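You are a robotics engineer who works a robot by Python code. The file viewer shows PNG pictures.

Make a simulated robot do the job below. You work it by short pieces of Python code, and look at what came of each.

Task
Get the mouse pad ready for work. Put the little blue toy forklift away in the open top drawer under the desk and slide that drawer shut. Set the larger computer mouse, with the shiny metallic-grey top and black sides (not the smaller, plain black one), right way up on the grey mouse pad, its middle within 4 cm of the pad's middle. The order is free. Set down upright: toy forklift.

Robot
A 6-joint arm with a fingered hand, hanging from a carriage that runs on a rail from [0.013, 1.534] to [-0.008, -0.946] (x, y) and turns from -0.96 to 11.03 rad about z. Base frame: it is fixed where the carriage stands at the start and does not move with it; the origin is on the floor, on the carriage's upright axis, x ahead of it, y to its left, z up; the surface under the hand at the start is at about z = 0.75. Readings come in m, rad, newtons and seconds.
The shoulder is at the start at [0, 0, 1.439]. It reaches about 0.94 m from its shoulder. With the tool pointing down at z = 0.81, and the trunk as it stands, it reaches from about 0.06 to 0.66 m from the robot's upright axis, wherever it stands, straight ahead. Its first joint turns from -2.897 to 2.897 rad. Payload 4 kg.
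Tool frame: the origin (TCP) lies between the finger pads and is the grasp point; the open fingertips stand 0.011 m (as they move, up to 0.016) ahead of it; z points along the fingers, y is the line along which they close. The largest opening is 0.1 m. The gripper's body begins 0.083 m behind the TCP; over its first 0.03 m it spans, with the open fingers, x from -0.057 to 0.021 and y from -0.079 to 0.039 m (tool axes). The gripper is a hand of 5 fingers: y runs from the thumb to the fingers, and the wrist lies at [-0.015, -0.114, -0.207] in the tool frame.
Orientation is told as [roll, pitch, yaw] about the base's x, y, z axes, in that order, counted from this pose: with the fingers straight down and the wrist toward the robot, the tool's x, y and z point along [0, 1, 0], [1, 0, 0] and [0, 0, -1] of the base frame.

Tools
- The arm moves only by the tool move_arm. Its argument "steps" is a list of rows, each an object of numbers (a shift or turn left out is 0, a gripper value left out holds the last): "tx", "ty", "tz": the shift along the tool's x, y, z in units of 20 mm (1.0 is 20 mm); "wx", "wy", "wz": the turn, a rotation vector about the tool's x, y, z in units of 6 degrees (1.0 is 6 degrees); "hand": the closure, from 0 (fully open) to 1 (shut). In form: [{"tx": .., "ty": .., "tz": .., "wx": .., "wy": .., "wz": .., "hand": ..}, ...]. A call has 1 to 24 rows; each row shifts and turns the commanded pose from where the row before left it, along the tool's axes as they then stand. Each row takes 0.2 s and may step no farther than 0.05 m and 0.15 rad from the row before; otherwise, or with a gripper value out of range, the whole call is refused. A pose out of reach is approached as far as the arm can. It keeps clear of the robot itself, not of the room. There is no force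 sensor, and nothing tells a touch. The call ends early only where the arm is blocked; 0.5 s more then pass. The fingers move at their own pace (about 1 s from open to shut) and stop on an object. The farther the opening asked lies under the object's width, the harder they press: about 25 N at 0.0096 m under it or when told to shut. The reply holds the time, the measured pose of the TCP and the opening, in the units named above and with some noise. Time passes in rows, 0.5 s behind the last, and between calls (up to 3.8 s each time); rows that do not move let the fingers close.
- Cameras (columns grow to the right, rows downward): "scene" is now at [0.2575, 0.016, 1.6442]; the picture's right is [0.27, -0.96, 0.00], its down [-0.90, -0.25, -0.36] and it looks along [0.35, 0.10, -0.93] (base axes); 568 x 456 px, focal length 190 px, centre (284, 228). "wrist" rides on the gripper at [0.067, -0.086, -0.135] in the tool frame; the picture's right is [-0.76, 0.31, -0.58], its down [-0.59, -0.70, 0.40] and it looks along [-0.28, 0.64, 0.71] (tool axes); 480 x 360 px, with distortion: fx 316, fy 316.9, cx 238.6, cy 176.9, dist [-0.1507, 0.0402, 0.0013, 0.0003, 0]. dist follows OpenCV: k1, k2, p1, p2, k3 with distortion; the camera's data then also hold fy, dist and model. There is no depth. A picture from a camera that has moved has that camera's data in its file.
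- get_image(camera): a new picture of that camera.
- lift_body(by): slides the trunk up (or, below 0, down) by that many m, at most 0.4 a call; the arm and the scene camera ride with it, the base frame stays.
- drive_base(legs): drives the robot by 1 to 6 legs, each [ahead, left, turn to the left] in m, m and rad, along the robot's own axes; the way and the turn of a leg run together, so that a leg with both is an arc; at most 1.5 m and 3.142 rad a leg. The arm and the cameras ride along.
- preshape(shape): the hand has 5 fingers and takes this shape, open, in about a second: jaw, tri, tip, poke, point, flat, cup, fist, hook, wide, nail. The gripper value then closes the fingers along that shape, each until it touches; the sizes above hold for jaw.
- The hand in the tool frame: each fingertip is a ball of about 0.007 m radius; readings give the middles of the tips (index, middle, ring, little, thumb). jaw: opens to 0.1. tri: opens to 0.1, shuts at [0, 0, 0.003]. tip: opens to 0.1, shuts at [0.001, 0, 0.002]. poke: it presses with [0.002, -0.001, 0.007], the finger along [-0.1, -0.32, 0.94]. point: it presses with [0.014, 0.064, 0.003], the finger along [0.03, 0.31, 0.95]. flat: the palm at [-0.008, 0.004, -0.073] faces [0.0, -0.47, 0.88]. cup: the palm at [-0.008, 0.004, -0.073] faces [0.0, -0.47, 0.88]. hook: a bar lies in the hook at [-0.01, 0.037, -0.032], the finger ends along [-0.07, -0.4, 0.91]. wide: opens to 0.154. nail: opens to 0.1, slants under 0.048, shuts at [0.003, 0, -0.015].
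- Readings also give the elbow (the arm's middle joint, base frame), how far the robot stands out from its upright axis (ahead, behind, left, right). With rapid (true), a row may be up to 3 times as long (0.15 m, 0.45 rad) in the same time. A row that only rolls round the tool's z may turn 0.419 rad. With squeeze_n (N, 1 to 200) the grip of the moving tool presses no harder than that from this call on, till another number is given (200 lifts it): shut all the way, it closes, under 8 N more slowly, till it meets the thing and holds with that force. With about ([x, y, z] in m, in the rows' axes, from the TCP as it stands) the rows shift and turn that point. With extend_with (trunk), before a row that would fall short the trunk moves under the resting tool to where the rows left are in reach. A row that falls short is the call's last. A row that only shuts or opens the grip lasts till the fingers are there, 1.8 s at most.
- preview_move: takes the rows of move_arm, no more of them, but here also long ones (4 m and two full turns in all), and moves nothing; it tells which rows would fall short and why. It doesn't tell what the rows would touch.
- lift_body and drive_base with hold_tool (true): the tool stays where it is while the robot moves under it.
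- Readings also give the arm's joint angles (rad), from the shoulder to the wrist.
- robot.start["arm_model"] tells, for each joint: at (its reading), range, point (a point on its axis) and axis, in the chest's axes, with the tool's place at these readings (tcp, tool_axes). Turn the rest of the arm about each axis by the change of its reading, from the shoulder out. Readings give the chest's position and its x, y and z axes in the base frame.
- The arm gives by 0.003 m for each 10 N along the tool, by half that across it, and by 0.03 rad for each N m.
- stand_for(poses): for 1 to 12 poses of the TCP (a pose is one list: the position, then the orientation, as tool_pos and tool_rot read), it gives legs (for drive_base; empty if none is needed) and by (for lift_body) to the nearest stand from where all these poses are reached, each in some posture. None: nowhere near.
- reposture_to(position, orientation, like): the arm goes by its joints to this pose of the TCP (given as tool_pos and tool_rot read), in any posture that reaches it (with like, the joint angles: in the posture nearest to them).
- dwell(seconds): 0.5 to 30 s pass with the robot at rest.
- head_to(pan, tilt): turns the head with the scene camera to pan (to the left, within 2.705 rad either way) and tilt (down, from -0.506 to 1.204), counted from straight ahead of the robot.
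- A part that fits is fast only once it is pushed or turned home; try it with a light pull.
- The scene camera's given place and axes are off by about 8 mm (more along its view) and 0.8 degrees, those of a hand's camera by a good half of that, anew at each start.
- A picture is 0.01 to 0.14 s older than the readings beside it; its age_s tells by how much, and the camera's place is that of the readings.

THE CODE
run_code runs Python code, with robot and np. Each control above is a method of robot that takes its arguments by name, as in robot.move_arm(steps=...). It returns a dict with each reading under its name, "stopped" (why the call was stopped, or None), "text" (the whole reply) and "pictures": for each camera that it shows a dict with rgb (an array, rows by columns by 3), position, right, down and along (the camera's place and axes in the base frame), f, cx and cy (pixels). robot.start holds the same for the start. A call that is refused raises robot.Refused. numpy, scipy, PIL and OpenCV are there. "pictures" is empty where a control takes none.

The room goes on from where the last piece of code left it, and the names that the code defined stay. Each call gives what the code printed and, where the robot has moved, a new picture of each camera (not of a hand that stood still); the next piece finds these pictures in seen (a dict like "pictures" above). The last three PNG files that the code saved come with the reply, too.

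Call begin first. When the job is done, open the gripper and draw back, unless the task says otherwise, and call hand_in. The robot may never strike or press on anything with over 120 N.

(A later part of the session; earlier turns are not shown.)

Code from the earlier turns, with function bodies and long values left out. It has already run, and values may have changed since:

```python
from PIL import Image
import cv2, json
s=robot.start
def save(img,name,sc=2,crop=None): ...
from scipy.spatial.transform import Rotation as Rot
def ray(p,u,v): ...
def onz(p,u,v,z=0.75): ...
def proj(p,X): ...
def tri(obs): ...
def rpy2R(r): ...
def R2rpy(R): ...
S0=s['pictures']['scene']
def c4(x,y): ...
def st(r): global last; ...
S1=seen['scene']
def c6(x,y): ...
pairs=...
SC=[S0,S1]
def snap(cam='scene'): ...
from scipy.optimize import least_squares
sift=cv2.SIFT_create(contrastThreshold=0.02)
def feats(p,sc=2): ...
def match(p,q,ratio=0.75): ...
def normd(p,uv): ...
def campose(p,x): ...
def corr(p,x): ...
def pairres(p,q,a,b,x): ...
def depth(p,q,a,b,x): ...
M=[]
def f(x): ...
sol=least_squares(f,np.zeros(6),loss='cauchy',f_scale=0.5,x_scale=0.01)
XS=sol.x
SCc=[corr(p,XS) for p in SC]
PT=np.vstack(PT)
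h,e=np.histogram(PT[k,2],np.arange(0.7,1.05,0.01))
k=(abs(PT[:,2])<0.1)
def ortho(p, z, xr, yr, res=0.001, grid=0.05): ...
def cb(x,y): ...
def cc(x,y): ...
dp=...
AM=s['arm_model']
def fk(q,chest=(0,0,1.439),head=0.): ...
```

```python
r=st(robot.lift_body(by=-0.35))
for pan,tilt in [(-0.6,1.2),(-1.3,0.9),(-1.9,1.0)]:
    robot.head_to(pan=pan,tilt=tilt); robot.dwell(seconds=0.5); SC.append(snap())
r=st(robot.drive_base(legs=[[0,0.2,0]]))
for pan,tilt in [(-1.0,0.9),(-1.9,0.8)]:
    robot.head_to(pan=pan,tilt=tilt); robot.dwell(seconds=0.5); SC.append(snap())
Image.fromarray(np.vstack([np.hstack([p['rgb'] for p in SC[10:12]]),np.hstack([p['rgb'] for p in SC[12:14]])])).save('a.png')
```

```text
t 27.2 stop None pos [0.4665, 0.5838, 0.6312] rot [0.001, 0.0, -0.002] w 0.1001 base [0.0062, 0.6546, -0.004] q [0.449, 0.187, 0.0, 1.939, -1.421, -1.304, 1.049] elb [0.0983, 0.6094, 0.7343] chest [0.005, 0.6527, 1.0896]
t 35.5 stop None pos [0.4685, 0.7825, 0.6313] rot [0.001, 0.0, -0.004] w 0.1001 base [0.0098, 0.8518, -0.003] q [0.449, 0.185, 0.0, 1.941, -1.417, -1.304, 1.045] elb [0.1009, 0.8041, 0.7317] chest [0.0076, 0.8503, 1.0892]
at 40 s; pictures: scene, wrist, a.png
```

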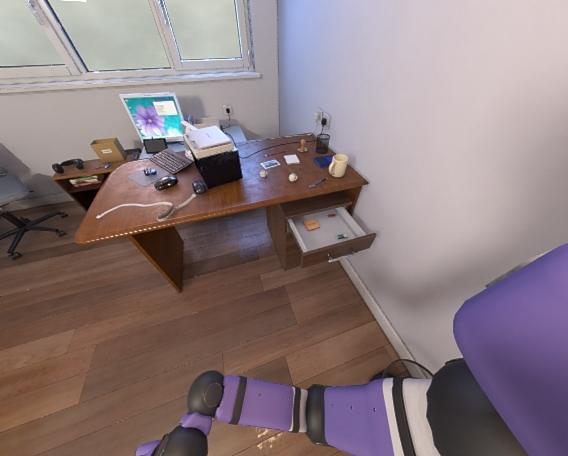

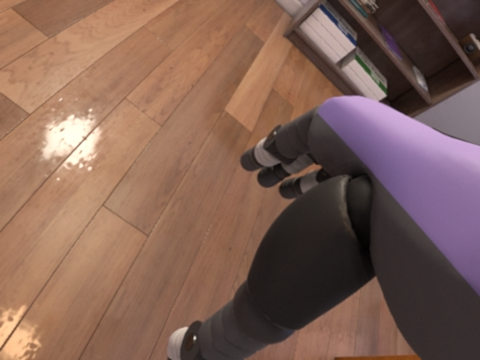

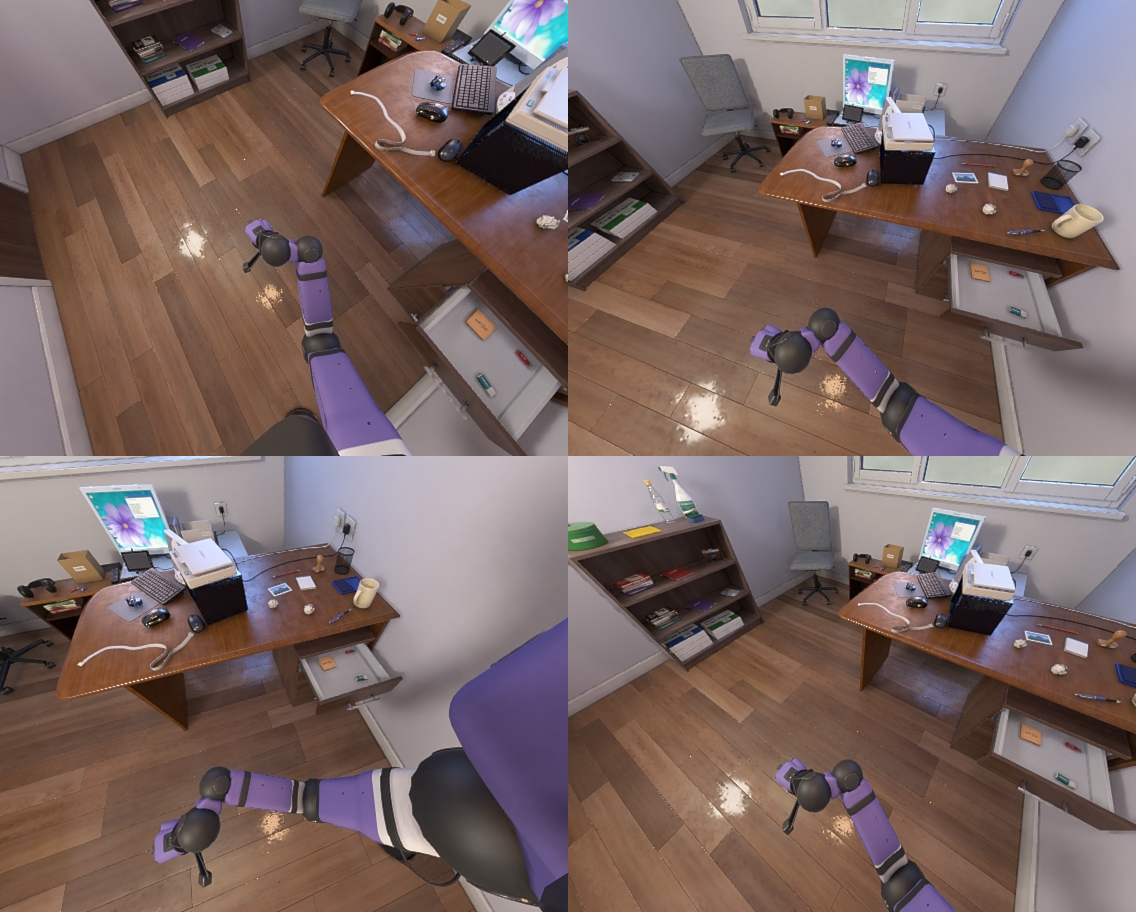

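```python
def build(SC,x0,thr=3,minb=0.1,lmin=0.5):
    M=[]
    for i in range(len(SC)):
        for j in range(i+1,len(SC)):
            if np.linalg.norm(SC[i]['position']-SC[j]['position'])<minb: continue
            a,b=match(SC[i],SC[j])
            if len(a)<5: continue
            a=normd(SC[i],a);b=normd(SC[j],b)
            e=pairres(SC[i],SC[j],a,b,x0); l,X=depth(SC[i],SC[j],a,b,x0)
            k=(abs(e)<thr)&(l>lmin)&(l<5)
            if k.sum()>5: M.append((i,j,a[k],b[k]))
    return M
M=build(SC,XS)
sol=least_squares(f,XS,loss='cauchy',f_scale=0.4,x_scale=0.01)
XS=sol.x;print(XS,np.median(abs(f(XS))))
SCc=[corr(p,XS) for p in SC]
PT=[]
for i,j,a,b in M:
    e=pairres(SC[i],SC[j],a,b,XS); l,X=depth(SC[i],SC[j],a,b,XS); PT.append(X[abs(e)<0.4])
PT=np.vstack(PT)
k=(PT[:,0]>-0.4)&(PT[:,0]<0.8)&(PT[:,1]>-0.6)&(PT[:,1]<0.05)&(PT[:,2]>0.6)
h,e=np.histogram(PT[k,2],np.arange(0.73,0.8,0.005));print(list(zip(e.round(3).tolist(),h.tolist())))
k=(abs(PT[:,2])<0.1); print('floor',np.median(PT[k,2]))
save(SC[10]['rgb'],'a.png',6,(380,240,568,456))
save(SC[11]['rgb'],'b.png',6,(340,220,560,370))
save(SC[13]['rgb'],'c.png',6,(380,210,568,390))
```

```text
[-0.019  -0.0006 -0.0004  0.005   0.0036 -0.0013] 0.11862915487124623
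[(0.73, 2), (0.735, 9), (0.74, 15), (0.745, 103), (0.75, 338), (0.755, 416), (0.76, 177), (0.765, 104), (0.77, 67), (0.775, 49), (0.78, 28), (0.785, 15), (0.79, 6), (0.795, 4)]
floor 0.009137180523355437
at 40 s; pictures: a.png, b.png, c.png
```

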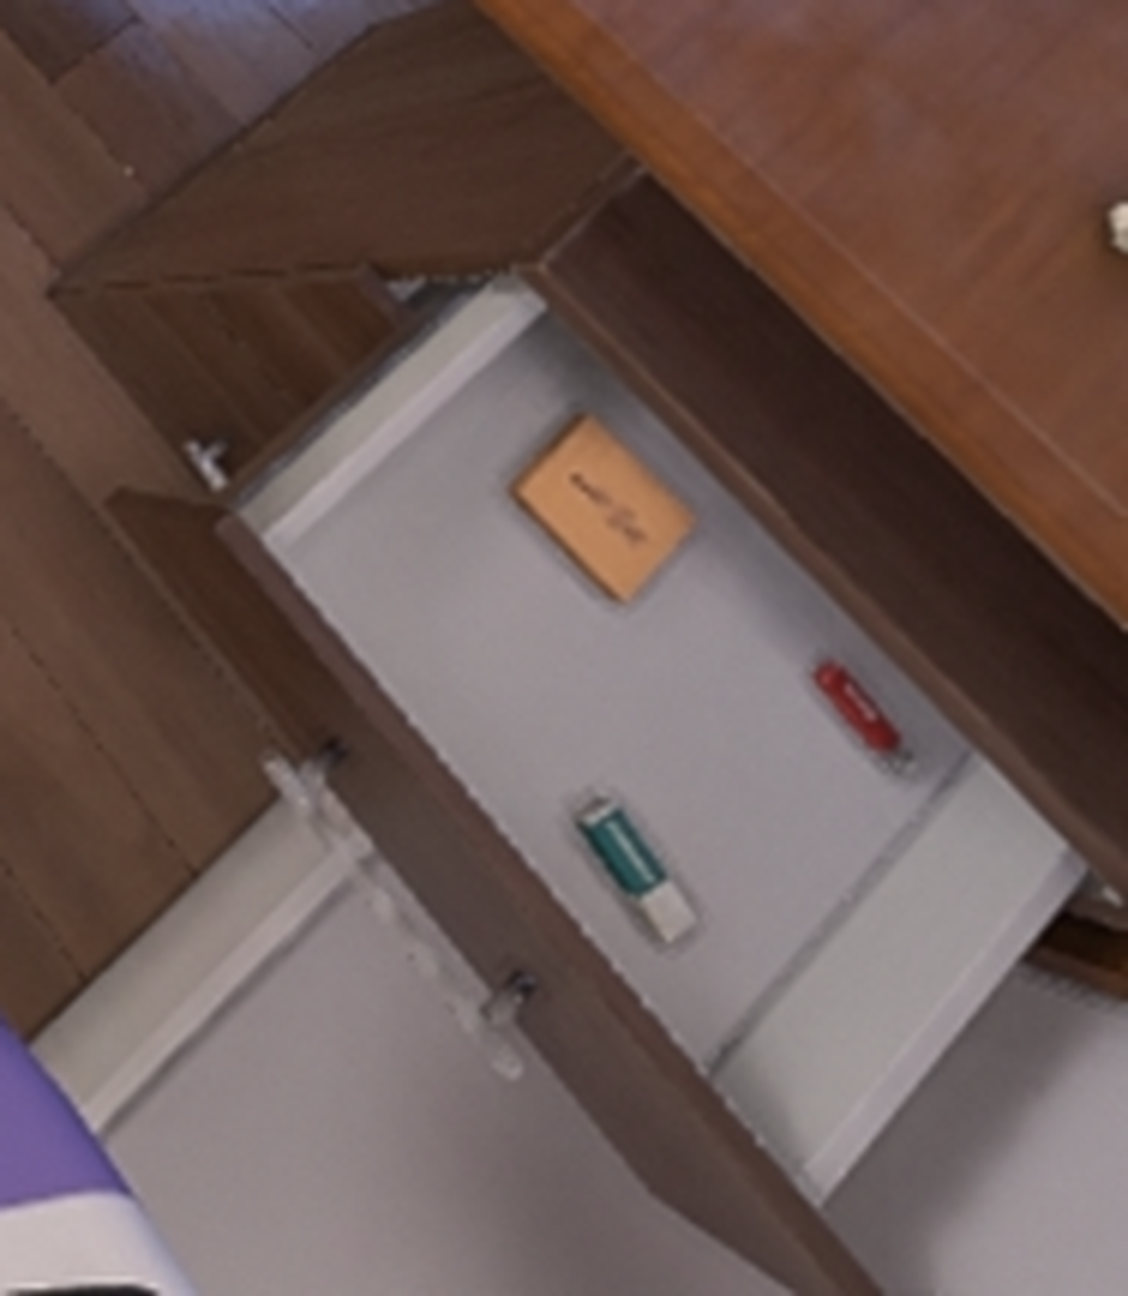

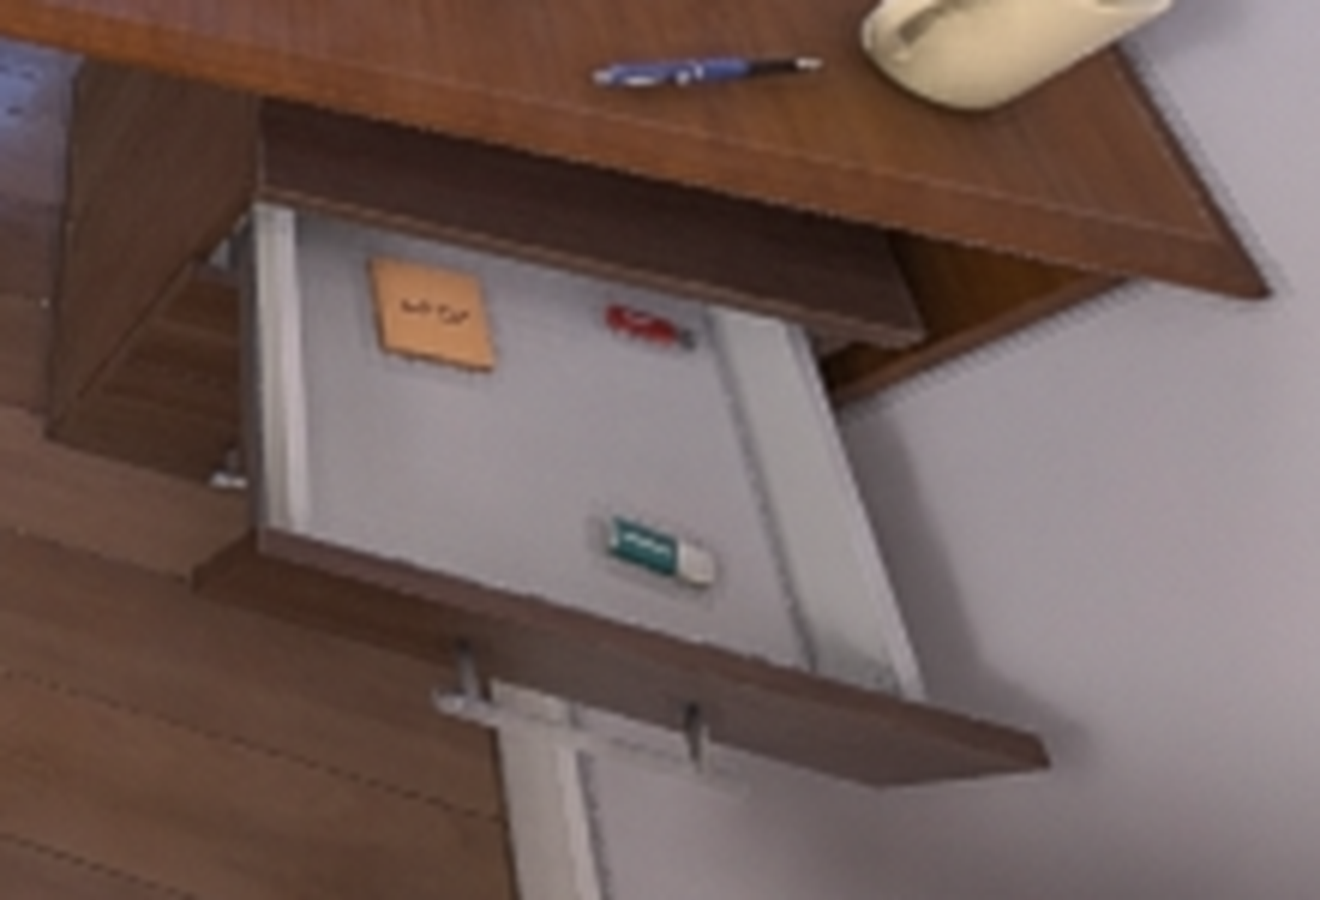

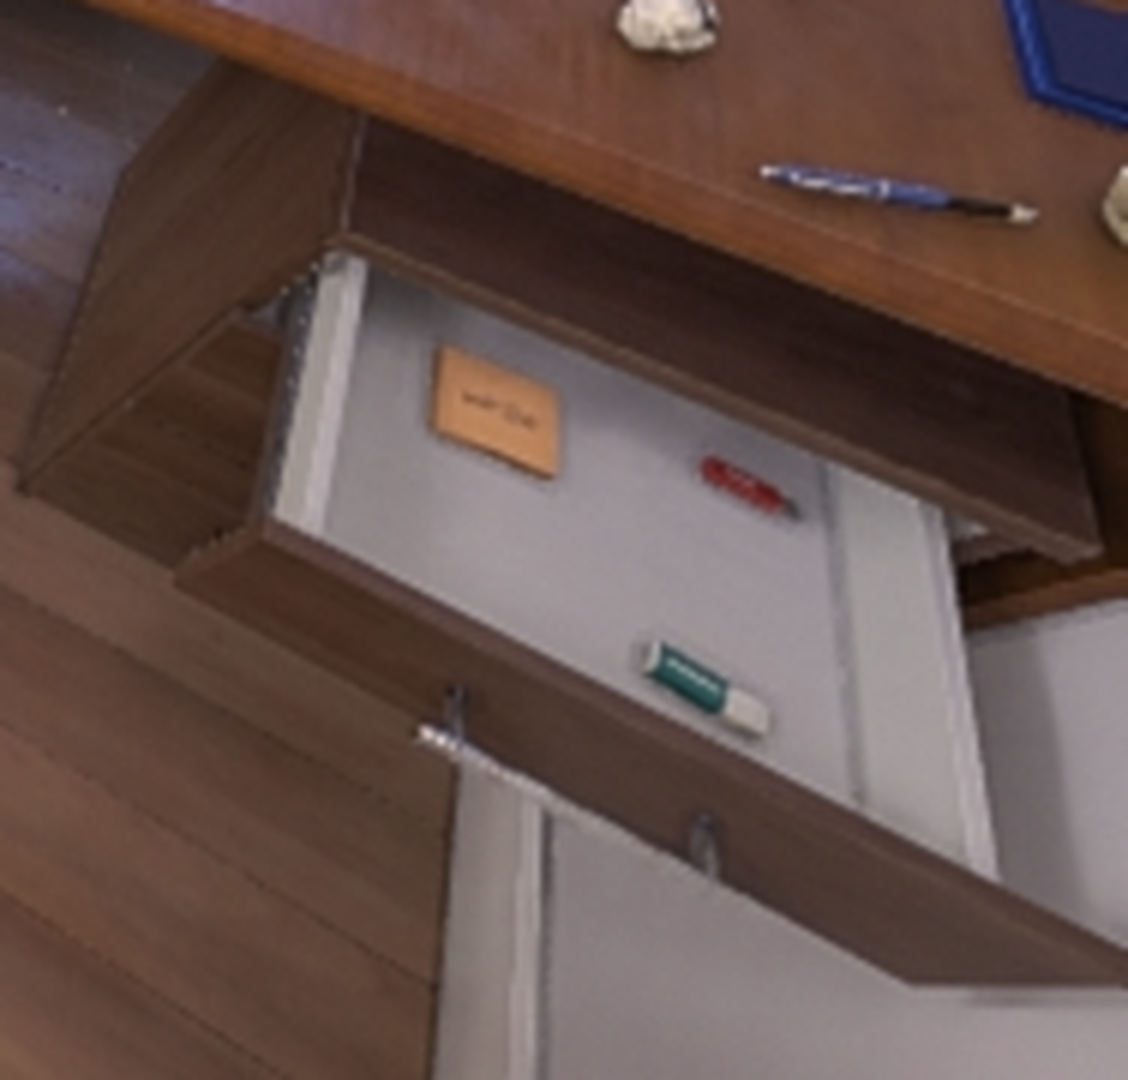

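```python
def cr(x0,y0,sc): return lambda x,y:(x0+x/sc-0.5,y0+y/sc-0.5)
V={0:c4,6:cb,7:cc,10:cr(380,240,6),11:cr(340,220,6),13:cr(380,210,6)}
dp=dict(
frontTopL_out={10:(218,528),11:(260,553),13:(265,535),6:(118,325)},
frontTopL_in={10:(238,510),11:(260,528),13:(268,517),0:(190,712)},
frontTopR_out={11:(1050,768),6:(568,925),7:(886,753)},
frontBotL={10:(105,500),11:(192,585),13:(173,578),6:(62,315)},
frontBotR={10:(650,1190),11:(880,787),13:(910,985),6:(440,842),7:(780,763)},
handleL={10:(272,760),11:(436,697),13:(420,732),0:(93,825),6:(163,517)},
handleR={10:(515,1075),11:(745,785),0:(38,985),6:(325,738)},
postL={10:(335,750),11:(463,648),13:(457,692)},postR={10:(520,985),11:(692,712),13:(705,822)},
cabTopL={10:(535,268),11:(258,188),13:(337,233),6:(372,135)},
cabTopR={11:(925,335),13:(1103,548),6:(848,680),7:(800,333)},
cabBotL={10:(50,292),11:(48,435),13:(20,487),6:(80,143),7:(68,360)},
note1={10:(515,488),11:(383,348),13:(435,428),6:(378,310),7:(338,318)},
note2={10:(623,600),11:(495,369),13:(555,478),6:(455,396),7:(442,342)},
note3={10:(587,416),11:(372,260),13:(443,347)},
eraser={10:(622,852),11:(645,547),13:(692,680),6:(435,588),7:(565,526),0:(157,1005)},
usb={10:(857,708),11:(643,323),13:(743,485),6:(632,480),7:(578,292)},
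deskR={11:(1270,295),7:(1028,325)},
pen={11:(595,75),13:(762,173),6:(715,285),7:(477,110)})
DP={}
for n,d in dp.items():
    X,e=tri([(SCc[i],*V[i](*uv)) for i,uv in d.items()]);DP[n]=X;print(n,X,e)
Image.fromarray(np.hstack([ortho(SCc[i],0.49,(-0.55,0.0),(-0.05,0.45)) for i in (10,11)])).save('a.png')
```

```text
frontTopL_out [-0.0816  0.3015  0.5723] [0.0018, 0.0037, 0.0012, 0.0056]
frontTopL_in [-0.083   0.2771  0.5516] [0.0093, 0.0095, 0.0078, 0.0253]
frontTopR_out [-0.4967  0.3076  0.5754] [0.0011, 0.0026, 0.0015]
frontBotL [-0.0823  0.2976  0.4575] [0.0026, 0.0006, 0.0009, 0.0023]
frontBotR [-0.4944  0.3089  0.464 ] [0.0017, 0.0017, 0.0007, 0.0029, 0.0019]
handleL [-0.2072  0.3444  0.5189] [0.0011, 0.0024, 0.0011, 0.0028, 0.0008]
handleR [-0.3739  0.3447  0.5156] [0.0033, 0.002, 0.0039, 0.0016]
postL [-0.2169  0.3152  0.5315] [0.0004, 0.0005, 0.0001]
postR [-0.3414  0.318   0.535 ] [0.0011, 0.0007, 0.0004]
cabTopL [-0.0804  0.0585  0.6014] [0.0013, 0.0022, 0.0015, 0.002]
cabTopR [-0.4891  0.0664  0.6127] [0.0007, 0.0, 0.0014, 0.0016]
cabBotL [-0.0828  0.0344  0.0139] [0.0003, 0.0011, 0.001, 0.0018, 0.0023]
note1 [-0.2074  0.101   0.4989] [0.0022, 0.0015, 0.002, 0.0016, 0.0024]
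note2 [-0.2848  0.0975  0.499 ] [0.0014, 0.001, 0.0008, 0.0012, 0.0009]
note3 [-0.2043  0.0302  0.5043] [0.0007, 0.001, 0.0009]
eraser [-0.3611  0.2067  0.4999] [0.0007, 0.001, 0.0022, 0.001, 0.0026, 0.003]
usb [-0.4007  0.028   0.4961] [0.0001, 0.001, 0.0011, 0.0005, 0.0021]
deskR [-0.5432  0.0866  0.7449] [0.0002, 0.0002]
pen [-0.214   0.0345  0.7564] [0.0014, 0.0013, 0.0008, 0.0001]
at 40 s; pictures: a.png
```

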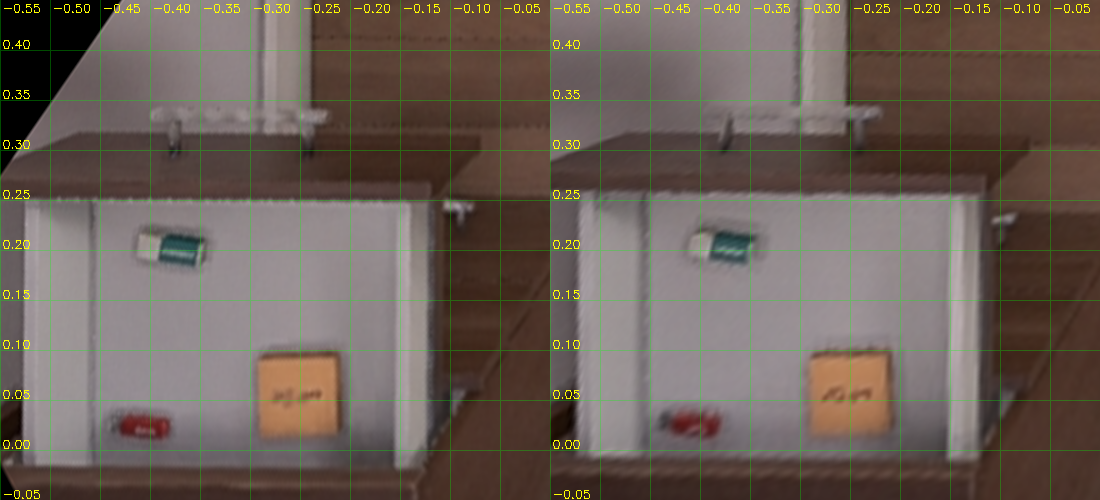

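```python
RNG=np.array(AM['range']); act=[0,1,3,4,5,6]
def ik(p,R,q0,chest,head=0.):
    q0=np.array(q0,float)
    def res(x):
        q=q0.copy();q[act]=x;t,Rr,_=fk(q,chest,head)
        return np.r_[t-p,0.3*Rot.from_matrix(Rr@R.T).as_rotvec(),1e-4*(x-q0[act])]
    x0=np.clip(q0[act],RNG[act,0]+1e-3,RNG[act,1]-1e-3)
    so=least_squares(res,x0,bounds=(RNG[act,0],RNG[act,1]),max_nfev=60)
    q=q0.copy();q[act]=so.x;return q,np.linalg.norm(so.fun[:6])
BOX=dict(desk=((-0.55,-0.62,0.72),(0.81,0.085,0.752)),printer=((0.09,-0.42,0.75),(0.34,-0.10,0.98)),mon=((0.22,-0.66,0.75),(0.40,-0.36,1.0)),
 wall=((-0.7,-3,0),(-0.545,3,3)),cab=((-0.5,-0.5,0),(-0.08,0.065,0.615)),dfront=((-0.5,0.283,0.455),(-0.08,0.31,0.578)),mug=((-0.5,-0.1,0.75),(-0.33,0.07,0.87)))
def bd(P,b):
    lo,hi=np.array(b[0]),np.array(b[1]);return np.linalg.norm(np.maximum(np.maximum(lo-P,P-hi),0),axis=-1)
def clear(q,chest,head=0.,skip=()):
    t,R,pt=fk(q,chest,head)
    segs=[('upper',pt[1],pt[3],0.06),('fore',pt[3],pt[4],0.05),('wr',pt[4],pt[5],0.047),('wr2',pt[5],pt[6],0.045),('palm',pt[6],t+R@[-0.017,-0.02,-0.1],0.042),('cam',t+R@[0.067,-0.086,-0.135],t+R@[0.0,-0.08,-0.16],0.018)]
    out=[]
    for n,a,b,r in segs:
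        P=a+np.linspace(0,1,12)[:,None]*(b-a)
        for k,bx in BOX.items():
            if k not in skip: out.append((round(float(bd(P,bx).min()-r),3),n,k))
    return sorted(out)[:2]
def margin(q): return float(np.min(np.minimum(q[act]-RNG[act,0],RNG[act,1]-q[act])))
Q0=np.array(AM['at'])
def allik(p,R,chest,head=0.,n=14,seed=0):
    rg=np.random.default_rng(seed);S=[]
    for i in range(n):
        q0=Q0.copy() if i==0 else RNG[:,0]+rg.random(7)*(RNG[:,1]-RNG[:,0])
        q,e=ik(np.array(p),R,q0,chest,head)
        if e<2e-3 and all(np.abs(q-x).max()>0.1 for x in S): S.append(q)
    return S
for yaw in (-90,90,0,-60):
  for by in (-0.3,0,0.15):
    for cz in (1.44,1.3):
        ch=(0,by,cz)
        for q in allik((0.57,-0.375,0.77),rpy2R([0,0,np.radians(yaw)]),ch,n=6):
            print(yaw,by,cz,q.round(2),round(margin(q),2),clear(q,ch))
```

```text
-90 -0.3 1.3 [-0.21  0.88  0.    0.4   1.37 -0.93  0.5 ] 0.09 [(0.033, 'fore', 'printer'), (0.051, 'upper', 'printer')]
0 -0.3 1.44 [ 0.22  0.34  0.    0.95 -0.17 -0.65 -0.08] 0.91 [(-0.05, 'fore', 'mon'), (-0.047, 'wr', 'mon')]
0 -0.3 1.3 [ 0.25  0.28  0.    1.48 -0.34 -1.1   0.1 ] 0.9 [(-0.06, 'upper', 'printer'), (-0.05, 'fore', 'mon')]
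0 0 1.3 [ 0.78  0.83  0.    0.53 -0.63 -0.77 -0.2 ] 0.5 [(-0.05, 'fore', 'mon'), (-0.047, 'wr', 'mon')]
-60 -0.3 1.44 [-0.14  0.64  0.    0.4   0.75 -0.61  0.61] 0.37 [(0.036, 'fore', 'printer'), (0.06, 'wr', 'printer')]
-60 -0.3 1.3 [-0.18  0.54  0.    1.09  1.3  -0.94 -0.08] 0.17 [(-0.041, 'fore', 'printer'), (-0.04, 'upper', 'printer')]
-60 0 1.3 [ 0.44  0.67  0.    0.84  0.56 -0.88  0.05] 0.81 [(-0.021, 'fore', 'printer'), (-0.007, 'upper', 'printer')]
at 40 s; pictures: none, as the robot has not moved
```

```python
k=(PT[:,0]>0)&(PT[:,0]<0.5)&(PT[:,1]>-0.7)&(PT[:,1]<0.0)&(PT[:,2]>0.85)
Q=PT[k]
im=np.full((700,500,3),255,np.uint8)
for x,y,z in Q:
    c=cv2.applyColorMap(np.uint8([[np.clip((z-0.85)/0.17,0,1)*255]]),cv2.COLORMAP_JET)[0,0][::-1]
    cv2.circle(im,(int(x*1000),int(-y*1000)),3,tuple(int(v) for v in c),-1)
print(np.percentile(Q[:,2],[50,90,98,100]))
Image.fromarray(np.hstack([im]+[ortho(SCc[i],0.96,(0,0.5),(-0.7,0.0))[:700,:500] for i in (1,4)])).save('a.png')
save(SC[12]['rgb'],'b.png',6,(100,50,280,200))
save(SC[13]['rgb'],'c.png',7,(310,80,480,200))
```

```text
[0.9535 0.9665 1.0204 1.2416]
at 40 s; pictures: a.png, b.png, c.png
```

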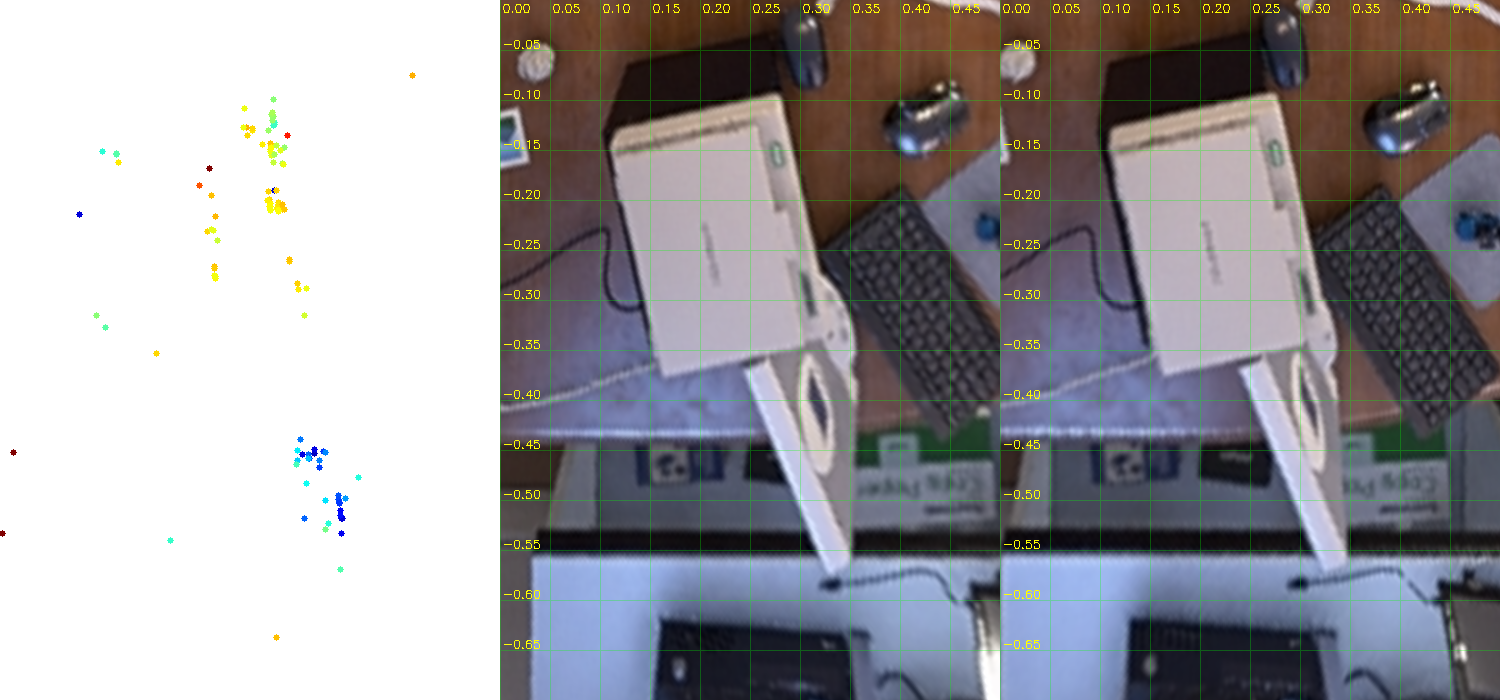

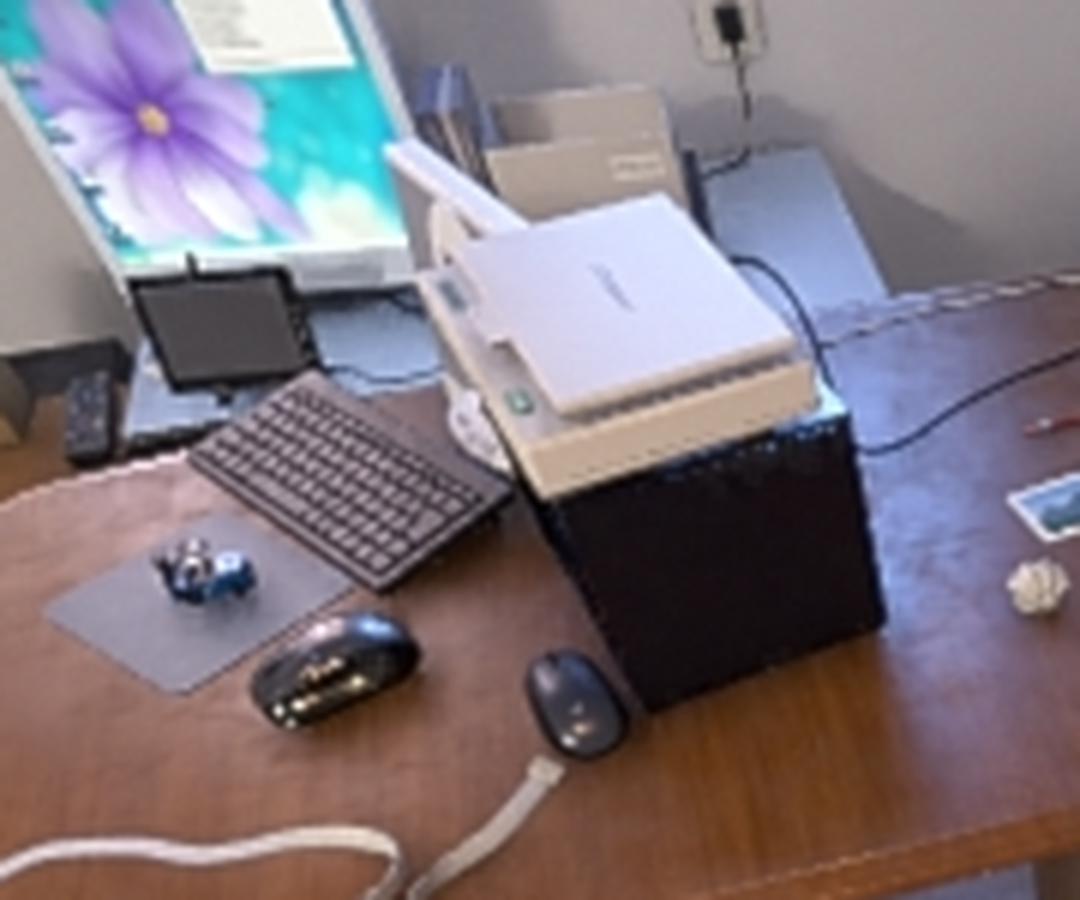

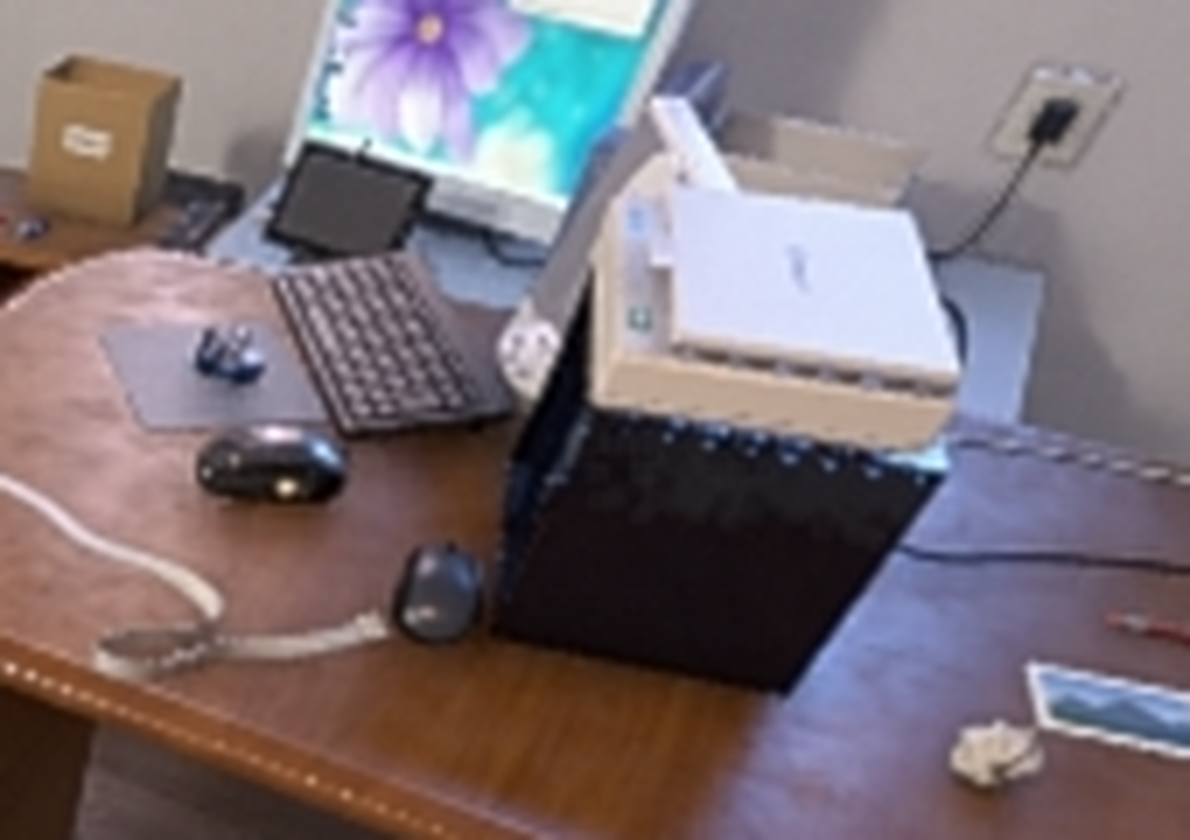

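```python
def obox(c,half,ang,z0,z1): return ((-half[0],-half[1],z0),(half[0],half[1],z1),np.array([c[0],c[1],0]),Rot.from_euler('z',ang).as_matrix())
BOX['printer']=obox((0.218,-0.238),(0.097,0.13),np.radians(12),0.75,0.968)
BOX['mon']=obox((0.31,-0.48),(0.05,0.14),np.radians(20),0.75,0.955)
def bd(P,b):
    if len(b)>2: P=(P-b[2])@b[3]
    lo,hi=np.array(b[0]),np.array(b[1]);return np.linalg.norm(np.maximum(np.maximum(lo-P,P-hi),0),axis=-1)
def search(p,R,bys,czs,n=1,top=5,skip=(),seeds=None):
    out=[]
    for by in bys:
        for cz in czs:
            ch=(0.0085*by,by,cz)
            az=-np.arctan2(p[1]-by,p[0])
            for q0 in (seeds or [[az,0.5,0,0.9,0,-0.8,0]]):
                q,e=ik(np.array(p),R,q0,ch)
                if e<1e-3: out.append((clear(q,ch,skip=skip)[0],round(margin(q),2),round(by,2),round(cz,2),q.round(2)))
    out=[o for o in out if o[1]>0.15]
    out.sort(key=lambda o:-min(o[0][0],o[1]*0.25))
    return out[:top]
for yaw in (-90,-75,75,90):
    print('fork yaw',yaw)
    for o in search((0.57,-0.375,0.77),rpy2R([0,0,np.radians(yaw)]),np.arange(-0.7,0.11,0.1),np.arange(1.3,1.57,0.04),top=4): print('  ',o)
for yaw in (-60,120):
    print('mouse yaw',yaw)
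    for o in search((0.485,-0.24,0.77),rpy2R([0,0,np.radians(yaw)]),np.arange(-0.7,0.21,0.1),np.arange(1.3,1.57,0.04),top=4): print('  ',o)
```

```text
fork yaw -90
   ((0.064, 'fore', 'printer'), 0.38, np.float64(-0.1), np.float64(1.3), array([ 0.16,  0.88,  0.  ,  0.41,  1.08, -0.83,  0.42]))
   ((0.076, 'palm', 'desk'), 0.19, np.float64(-0.2), np.float64(1.34), array([-0.01,  0.9 ,  0.  ,  0.22,  1.05, -0.81,  0.69]))
   ((0.049, 'fore', 'printer'), 0.18, np.float64(-0.2), np.float64(1.3), array([-0.03,  0.83,  0.  ,  0.49,  1.29, -0.89,  0.39]))
fork yaw -75
   ((0.076, 'palm', 'desk'), 0.29, np.float64(-0.1), np.float64(1.38), array([ 0.22,  0.79,  0.  ,  0.33,  0.73, -0.64,  0.51]))
   ((0.058, 'fore', 'printer'), 0.4, np.float64(-0.3), np.float64(1.38), array([-0.19,  0.73,  0.  ,  0.43,  1.03, -0.8 ,  0.61]))
   ((0.056, 'fore', 'printer'), 0.49, np.float64(-0.2), np.float64(1.38), array([ 0.01,  0.69,  0.  ,  0.52,  0.93, -0.76,  0.49]))
   ((0.047, 'fore', 'printer'), 0.26, np.float64(-0.4), np.float64(1.34), array([-0.38,  0.81,  0.  ,  0.38,  1.21, -0.88,  0.6 ]))
fork yaw 75
   ((0.044, 'fore', 'mon'), 0.33, np.float64(-0.6), np.float64(1.34), array([-0.09,  0.84,  0.  ,  0.37, -0.87, -0.74, -0.47]))
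   ((0.04, 'fore', 'mon'), 0.37, np.float64(-0.5), np.float64(1.34), array([ 0.1 ,  0.81,  0.  ,  0.41, -1.02, -0.8 , -0.51]))
   ((0.035, 'fore', 'mon'), 0.34, np.float64(-0.7), np.float64(1.3), array([-0.27,  0.91,  0.  ,  0.37, -0.78, -0.74, -0.34]))
   ((0.031, 'fore', 'mon'), 0.22, np.float64(-0.4), np.float64(1.3), array([ 0.29,  0.86,  0.  ,  0.43, -1.25, -0.88, -0.44]))
fork yaw 90
mouse yaw -60
   ((0.045, 'fore', 'printer'), 0.33, np.float64(0.2), np.float64(1.42), array([ 0.66,  0.71,  0.  ,  0.36,  0.25, -0.45,  0.2 ]))
   ((0.038, 'fore', 'printer'), 0.54, np.float64(-0.0), np.float64(1.5), array([ 0.26,  0.43,  0.  ,  0.57,  0.5 , -0.46,  0.44]))
   ((0.035, 'fore', 'printer'), 0.6, np.float64(0.1), np.float64(1.46), array([ 0.48,  0.49,  0.  ,  0.63,  0.38, -0.52,  0.27]))
   ((0.027, 'fore', 'printer'), 0.65, np.float64(-0.1), np.float64(1.5), array([ 0.  ,  0.36,  0.  ,  0.68,  0.67, -0.57,  0.54]))
mouse yaw 120
at 40 s; pictures: none, as the robot has not moved
```

```python
def pose(r=None):
    r=r or last; return np.array(r['tool_pos']),rpy2R(r['tool_rot'])
def rows_to(p0,Ra,p1,Rb,dl=0.02,da=0.08,hand=None,nmin=1):
    rv=Rot.from_matrix(Ra.T@Rb).as_rotvec()
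    n=int(max(nmin,np.ceil(np.linalg.norm(p1-p0)/dl),np.ceil(np.linalg.norm(rv)/da)))
    rows=[];R=Ra.copy();ps=[]
    for i in range(n):
        t=R.T@((p1-p0)/n)/0.02;w=rv/n/np.radians(6)
        row=dict(tx=float(t[0]),ty=float(t[1]),tz=float(t[2]),wx=float(w[0]),wy=float(w[1]),wz=float(w[2]))
        if hand is not None: row['hand']=float(hand)
        rows.append(row);R=R@Rot.from_rotvec(rv/n).as_matrix();ps.append((p0+(p1-p0)*(i+1)/n,R))
    return rows,ps
def head_of(r): 
    a=r['chest axes'][0]; return np.arctan2(a[1],a[0])
def check(ps,skip=(),r=None):
    r=r or last
    q=np.array(r['joint angles']);worst=(9,);me=0;mm=9
    for p,R in ps:
        q,e=ik(p,R,q,r['chest position'],head_of(r));me=max(me,e);mm=min(mm,margin(q));worst=min(worst,clear(q,r['chest position'],head_of(r),skip)[0])
    return worst,round(me,4),round(mm,2),q.round(2)
def goto(p,R=None,dl=0.025,da=0.1,hand=None,dry=False,minc=0.02,skip=(),quiet=False,**kw):
    p0,Ra=pose(); R=Ra if R is None else R
    rows,ps=rows_to(p0,Ra,np.array(p,float),R,dl,da,hand)
    c=check(ps,skip)
    if not quiet or dry: print('check',len(rows),c)
    if dry: return c
    assert c[0][0]>minc and c[1]<0.003, c
    for i in range(0,len(rows),24):
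        r=robot.move_arm(steps=rows[i:i+24],**kw); st(r)
        if r['stopped']: print(r['text']);break
    return r
r=st(robot.lift_body(by=0.4))
r=st(robot.lift_body(by=0.03))
r=st(robot.drive_base(legs=[[0,-0.95,0]]))
r=st(robot.head_to(pan=-0.6,tilt=1.2))
```

```text
t 44.6 stop None pos [0.4692, 0.783, 1.032] rot [0.001, 0.0, -0.002] w 0.1001 base [0.0098, 0.8522, -0.003] q [0.449, 0.192, 0.0, 1.941, -1.44, -1.304, 1.068] elb [0.102, 0.8065, 1.1314] chest [0.0076, 0.8509, 1.4881]
t 45.6 stop None pos [0.4688, 0.7826, 1.0606] rot [0.001, 0.0, -0.004] w 0.1001 base [0.0098, 0.8522, -0.003] q [0.449, 0.192, 0.0, 1.941, -1.442, -1.304, 1.07] elb [0.1031, 0.8034, 1.1598] chest [0.0081, 0.8513, 1.5188]
t 50.5 stop None pos [0.4597, -0.1688, 1.0619] rot [0.001, 0.0, -0.002] w 0.1001 base [-0.0001, -0.1003, -0.003] q [0.45, 0.194, 0.0, 1.939, -1.447, -1.304, 1.075] elb [0.1007, -0.1493, 1.1593] chest [-0.0009, -0.1007, 1.5187]
t 52.3 stop None pos [0.4593, -0.1687, 1.0602] rot [0.001, 0.0, -0.004] w 0.1001 base [0.0, -0.1, -0.003] q [0.449, 0.194, 0.0, 1.939, -1.445, -1.304, 1.073] elb [0.1007, -0.1493, 1.1593] chest [-0.0007, -0.1002, 1.5187]
at 52 s; pictures: scene, wrist
```

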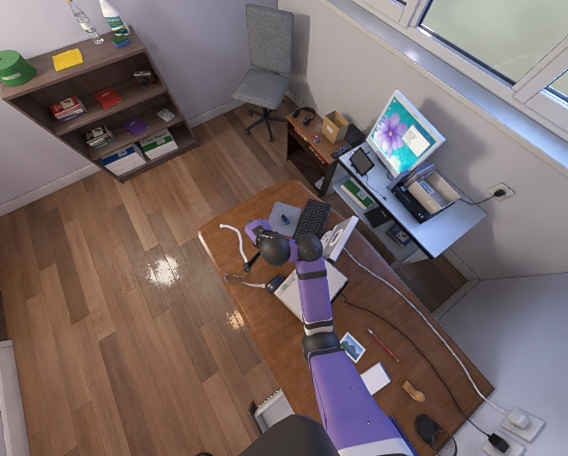

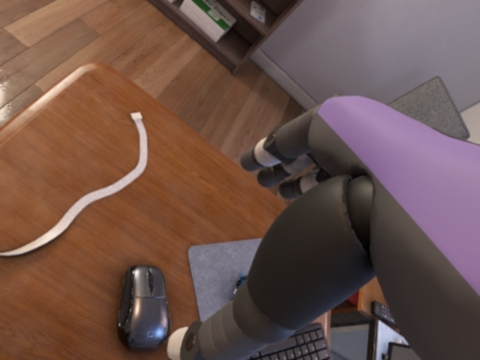

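```python
W0=s['pictures']['wrist']
Rt0=rpy2R(s['tool_rot']);CAMP=Rt0.T@(W0['position']-s['tool_pos']);CAMR=Rt0.T@np.stack([W0['right'],W0['down'],W0['along']],1)
print(CAMP,CAMR.T)
def lookpos(X,R,uv,z):
    d=R@CAMR@normd(W0,[uv])[0]
    camz=z+(R@CAMP)[2]; l=(X[2]-camz)/d[2]
    return np.array(X)-d*l-R@CAMP
WC=[]
def wsnap():
    r=robot.dwell(seconds=0.5); global last; last=r
    p=snap('wrist'); p['tool']=pose(r); p['tips']=r['fingertips']; WC.append(p); return p
wsnap()
F=np.array([0.575,-0.375,0.77])
for yaw in (0,-40,-75):
    R=rpy2R([0,0,np.radians(yaw)])
    for z in (0.9,0.85):
        p=lookpos(F,R,(170,230),z); print(yaw,p,goto(p,R,dry=True))
```

```text
[ 0.0677 -0.0841 -0.135 ] [[-0.7559  0.3062 -0.5786]
 [-0.5894 -0.703   0.3979]
 [-0.2848  0.6419  0.712 ]]
check 11 ((0.103, 'wr2', 'printer'), np.float64(0.0), 0.26, array([ 0.7 ,  0.47,  0.  ,  0.9 , -0.57, -0.77, -0.18]))
0 [ 0.5259 -0.3788  0.9   ] ((0.103, 'wr2', 'printer'), np.float64(0.0), 0.26, array([ 0.7 ,  0.47,  0.  ,  0.9 , -0.57, -0.77, -0.18]))
check 13 ((0.087, 'fore', 'printer'), np.float64(0.0076), 0.17, array([ 0.66,  0.76,  0.  ,  0.2 , -0.4 , -0.39, -0.4 ]))
0 [ 0.551  -0.3908  0.85  ] ((0.087, 'fore', 'printer'), np.float64(0.0076), 0.17, array([ 0.66,  0.76,  0.  ,  0.2 , -0.4 , -0.39, -0.4 ]))
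check 11 ((0.108, 'fore', 'printer'), np.float64(0.0), 0.47, array([ 0.34,  0.33,  0.  ,  1.13,  0.31, -0.82,  0.06]))
-40 [ 0.535  -0.3463  0.9   ] ((0.108, 'fore', 'printer'), np.float64(0.0), 0.47, array([ 0.34,  0.33,  0.  ,  1.13,  0.31, -0.82,  0.06]))
check 13 ((0.083, 'fore', 'printer'), np.float64(0.0), 0.46, array([ 0.4 ,  0.48,  0.  ,  0.74,  0.21, -0.58,  0.12]))
-40 [ 0.5465 -0.3717  0.85  ] ((0.083, 'fore', 'printer'), np.float64(0.0), 0.46, array([ 0.4 ,  0.48,  0.  ,  0.74,  0.21, -0.58,  0.12]))
check 14 ((0.127, 'upper', 'printer'), np.float64(0.0), 0.51, array([ 0.12,  0.66,  0.  ,  0.55,  0.85, -0.73,  0.46]))
-75 [ 0.5587 -0.3286  0.9   ] ((0.127, 'upper', 'printer'), np.float64(0.0), 0.51, array([ 0.12,  0.66,  0.  ,  0.55,  0.85, -0.73,  0.46]))
check 14 ((0.122, 'fore', 'printer'), np.float64(0.0138), 0.14, array([ 0.2 ,  0.77,  0.  ,  0.17,  0.64, -0.5 ,  0.66]))
-75 [ 0.5535 -0.356   0.85  ] ((0.122, 'fore', 'printer'), np.float64(0.0138), 0.14, array([ 0.2 ,  0.77,  0.  ,  0.17,  0.64, -0.5 ,  0.66]))
at 53 s; pictures: scene, wrist
```

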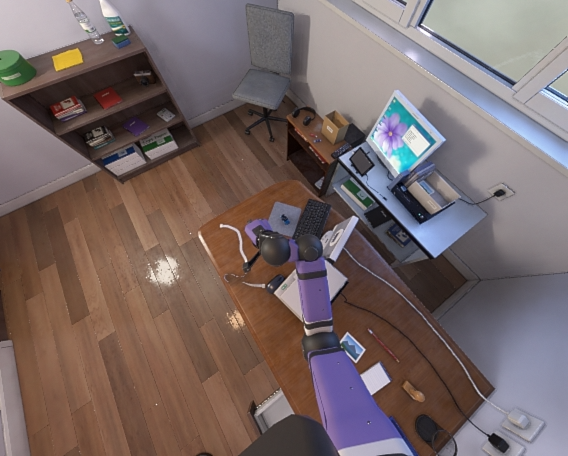

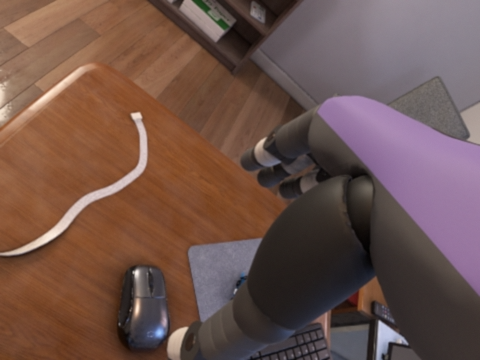

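```python
R=rpy2R([0,0,0]); goto(lookpos(F,R,(170,230),0.92),R); wsnap()
R=rpy2R([0,0,np.radians(-40)]); goto(lookpos(F,R,(170,230),0.87),R); wsnap()
R=rpy2R([0,0,np.radians(-75)]); goto(lookpos(F,R,(170,230),0.89),R); wsnap()
Image.fromarray(np.hstack([p['rgb'] for p in WC[1:4]])).save('a.png')
```

```text
check 11 ((0.108, 'wr2', 'printer'), np.float64(0.0), 0.23, array([ 0.71,  0.42,  0.  ,  1.05, -0.64, -0.85, -0.1 ]))
t 55.5 stop None pos [0.5153, -0.3757, 0.9209] rot [0.003, 0.0, -0.002] w 0.1001 base [0.0, -0.0999, -0.003] q [0.714, 0.422, 0.0, 1.054, -0.642, -0.852, -0.093] elb [0.1388, -0.2214, 1.1943] chest [-0.0014, -0.1002, 1.5177]
check 7 ((0.09, 'fore', 'printer'), np.float64(0.0), 0.89, array([ 0.38,  0.41,  0.  ,  0.92,  0.25, -0.69,  0.1 ]))
t 57.9 stop None pos [0.5432, -0.3611, 0.8701] rot [0.001, -0.003, -0.697] w 0.1001 base [0.0, -0.1, -0.003] q [0.375, 0.408, 0.0, 0.915, 0.248, -0.682, 0.098] elb [0.1692, -0.1674, 1.1943] chest [-0.0015, -0.1003, 1.5177]
check 7 ((0.1, 'fore', 'printer'), np.float64(0.0), 0.43, array([ 0.13,  0.69,  0.  ,  0.46,  0.8 , -0.69,  0.51]))
t 60.4 stop None pos [0.557, -0.3349, 0.8886] rot [0.005, 0.001, -1.311] w 0.1001 base [0.0, -0.1, -0.003] q [0.134, 0.681, 0.0, 0.475, 0.798, -0.689, 0.508] elb [0.2601, -0.1356, 1.2526] chest [-0.0014, -0.1003, 1.5178]
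at 61 s; pictures: scene, wrist, a.png
```

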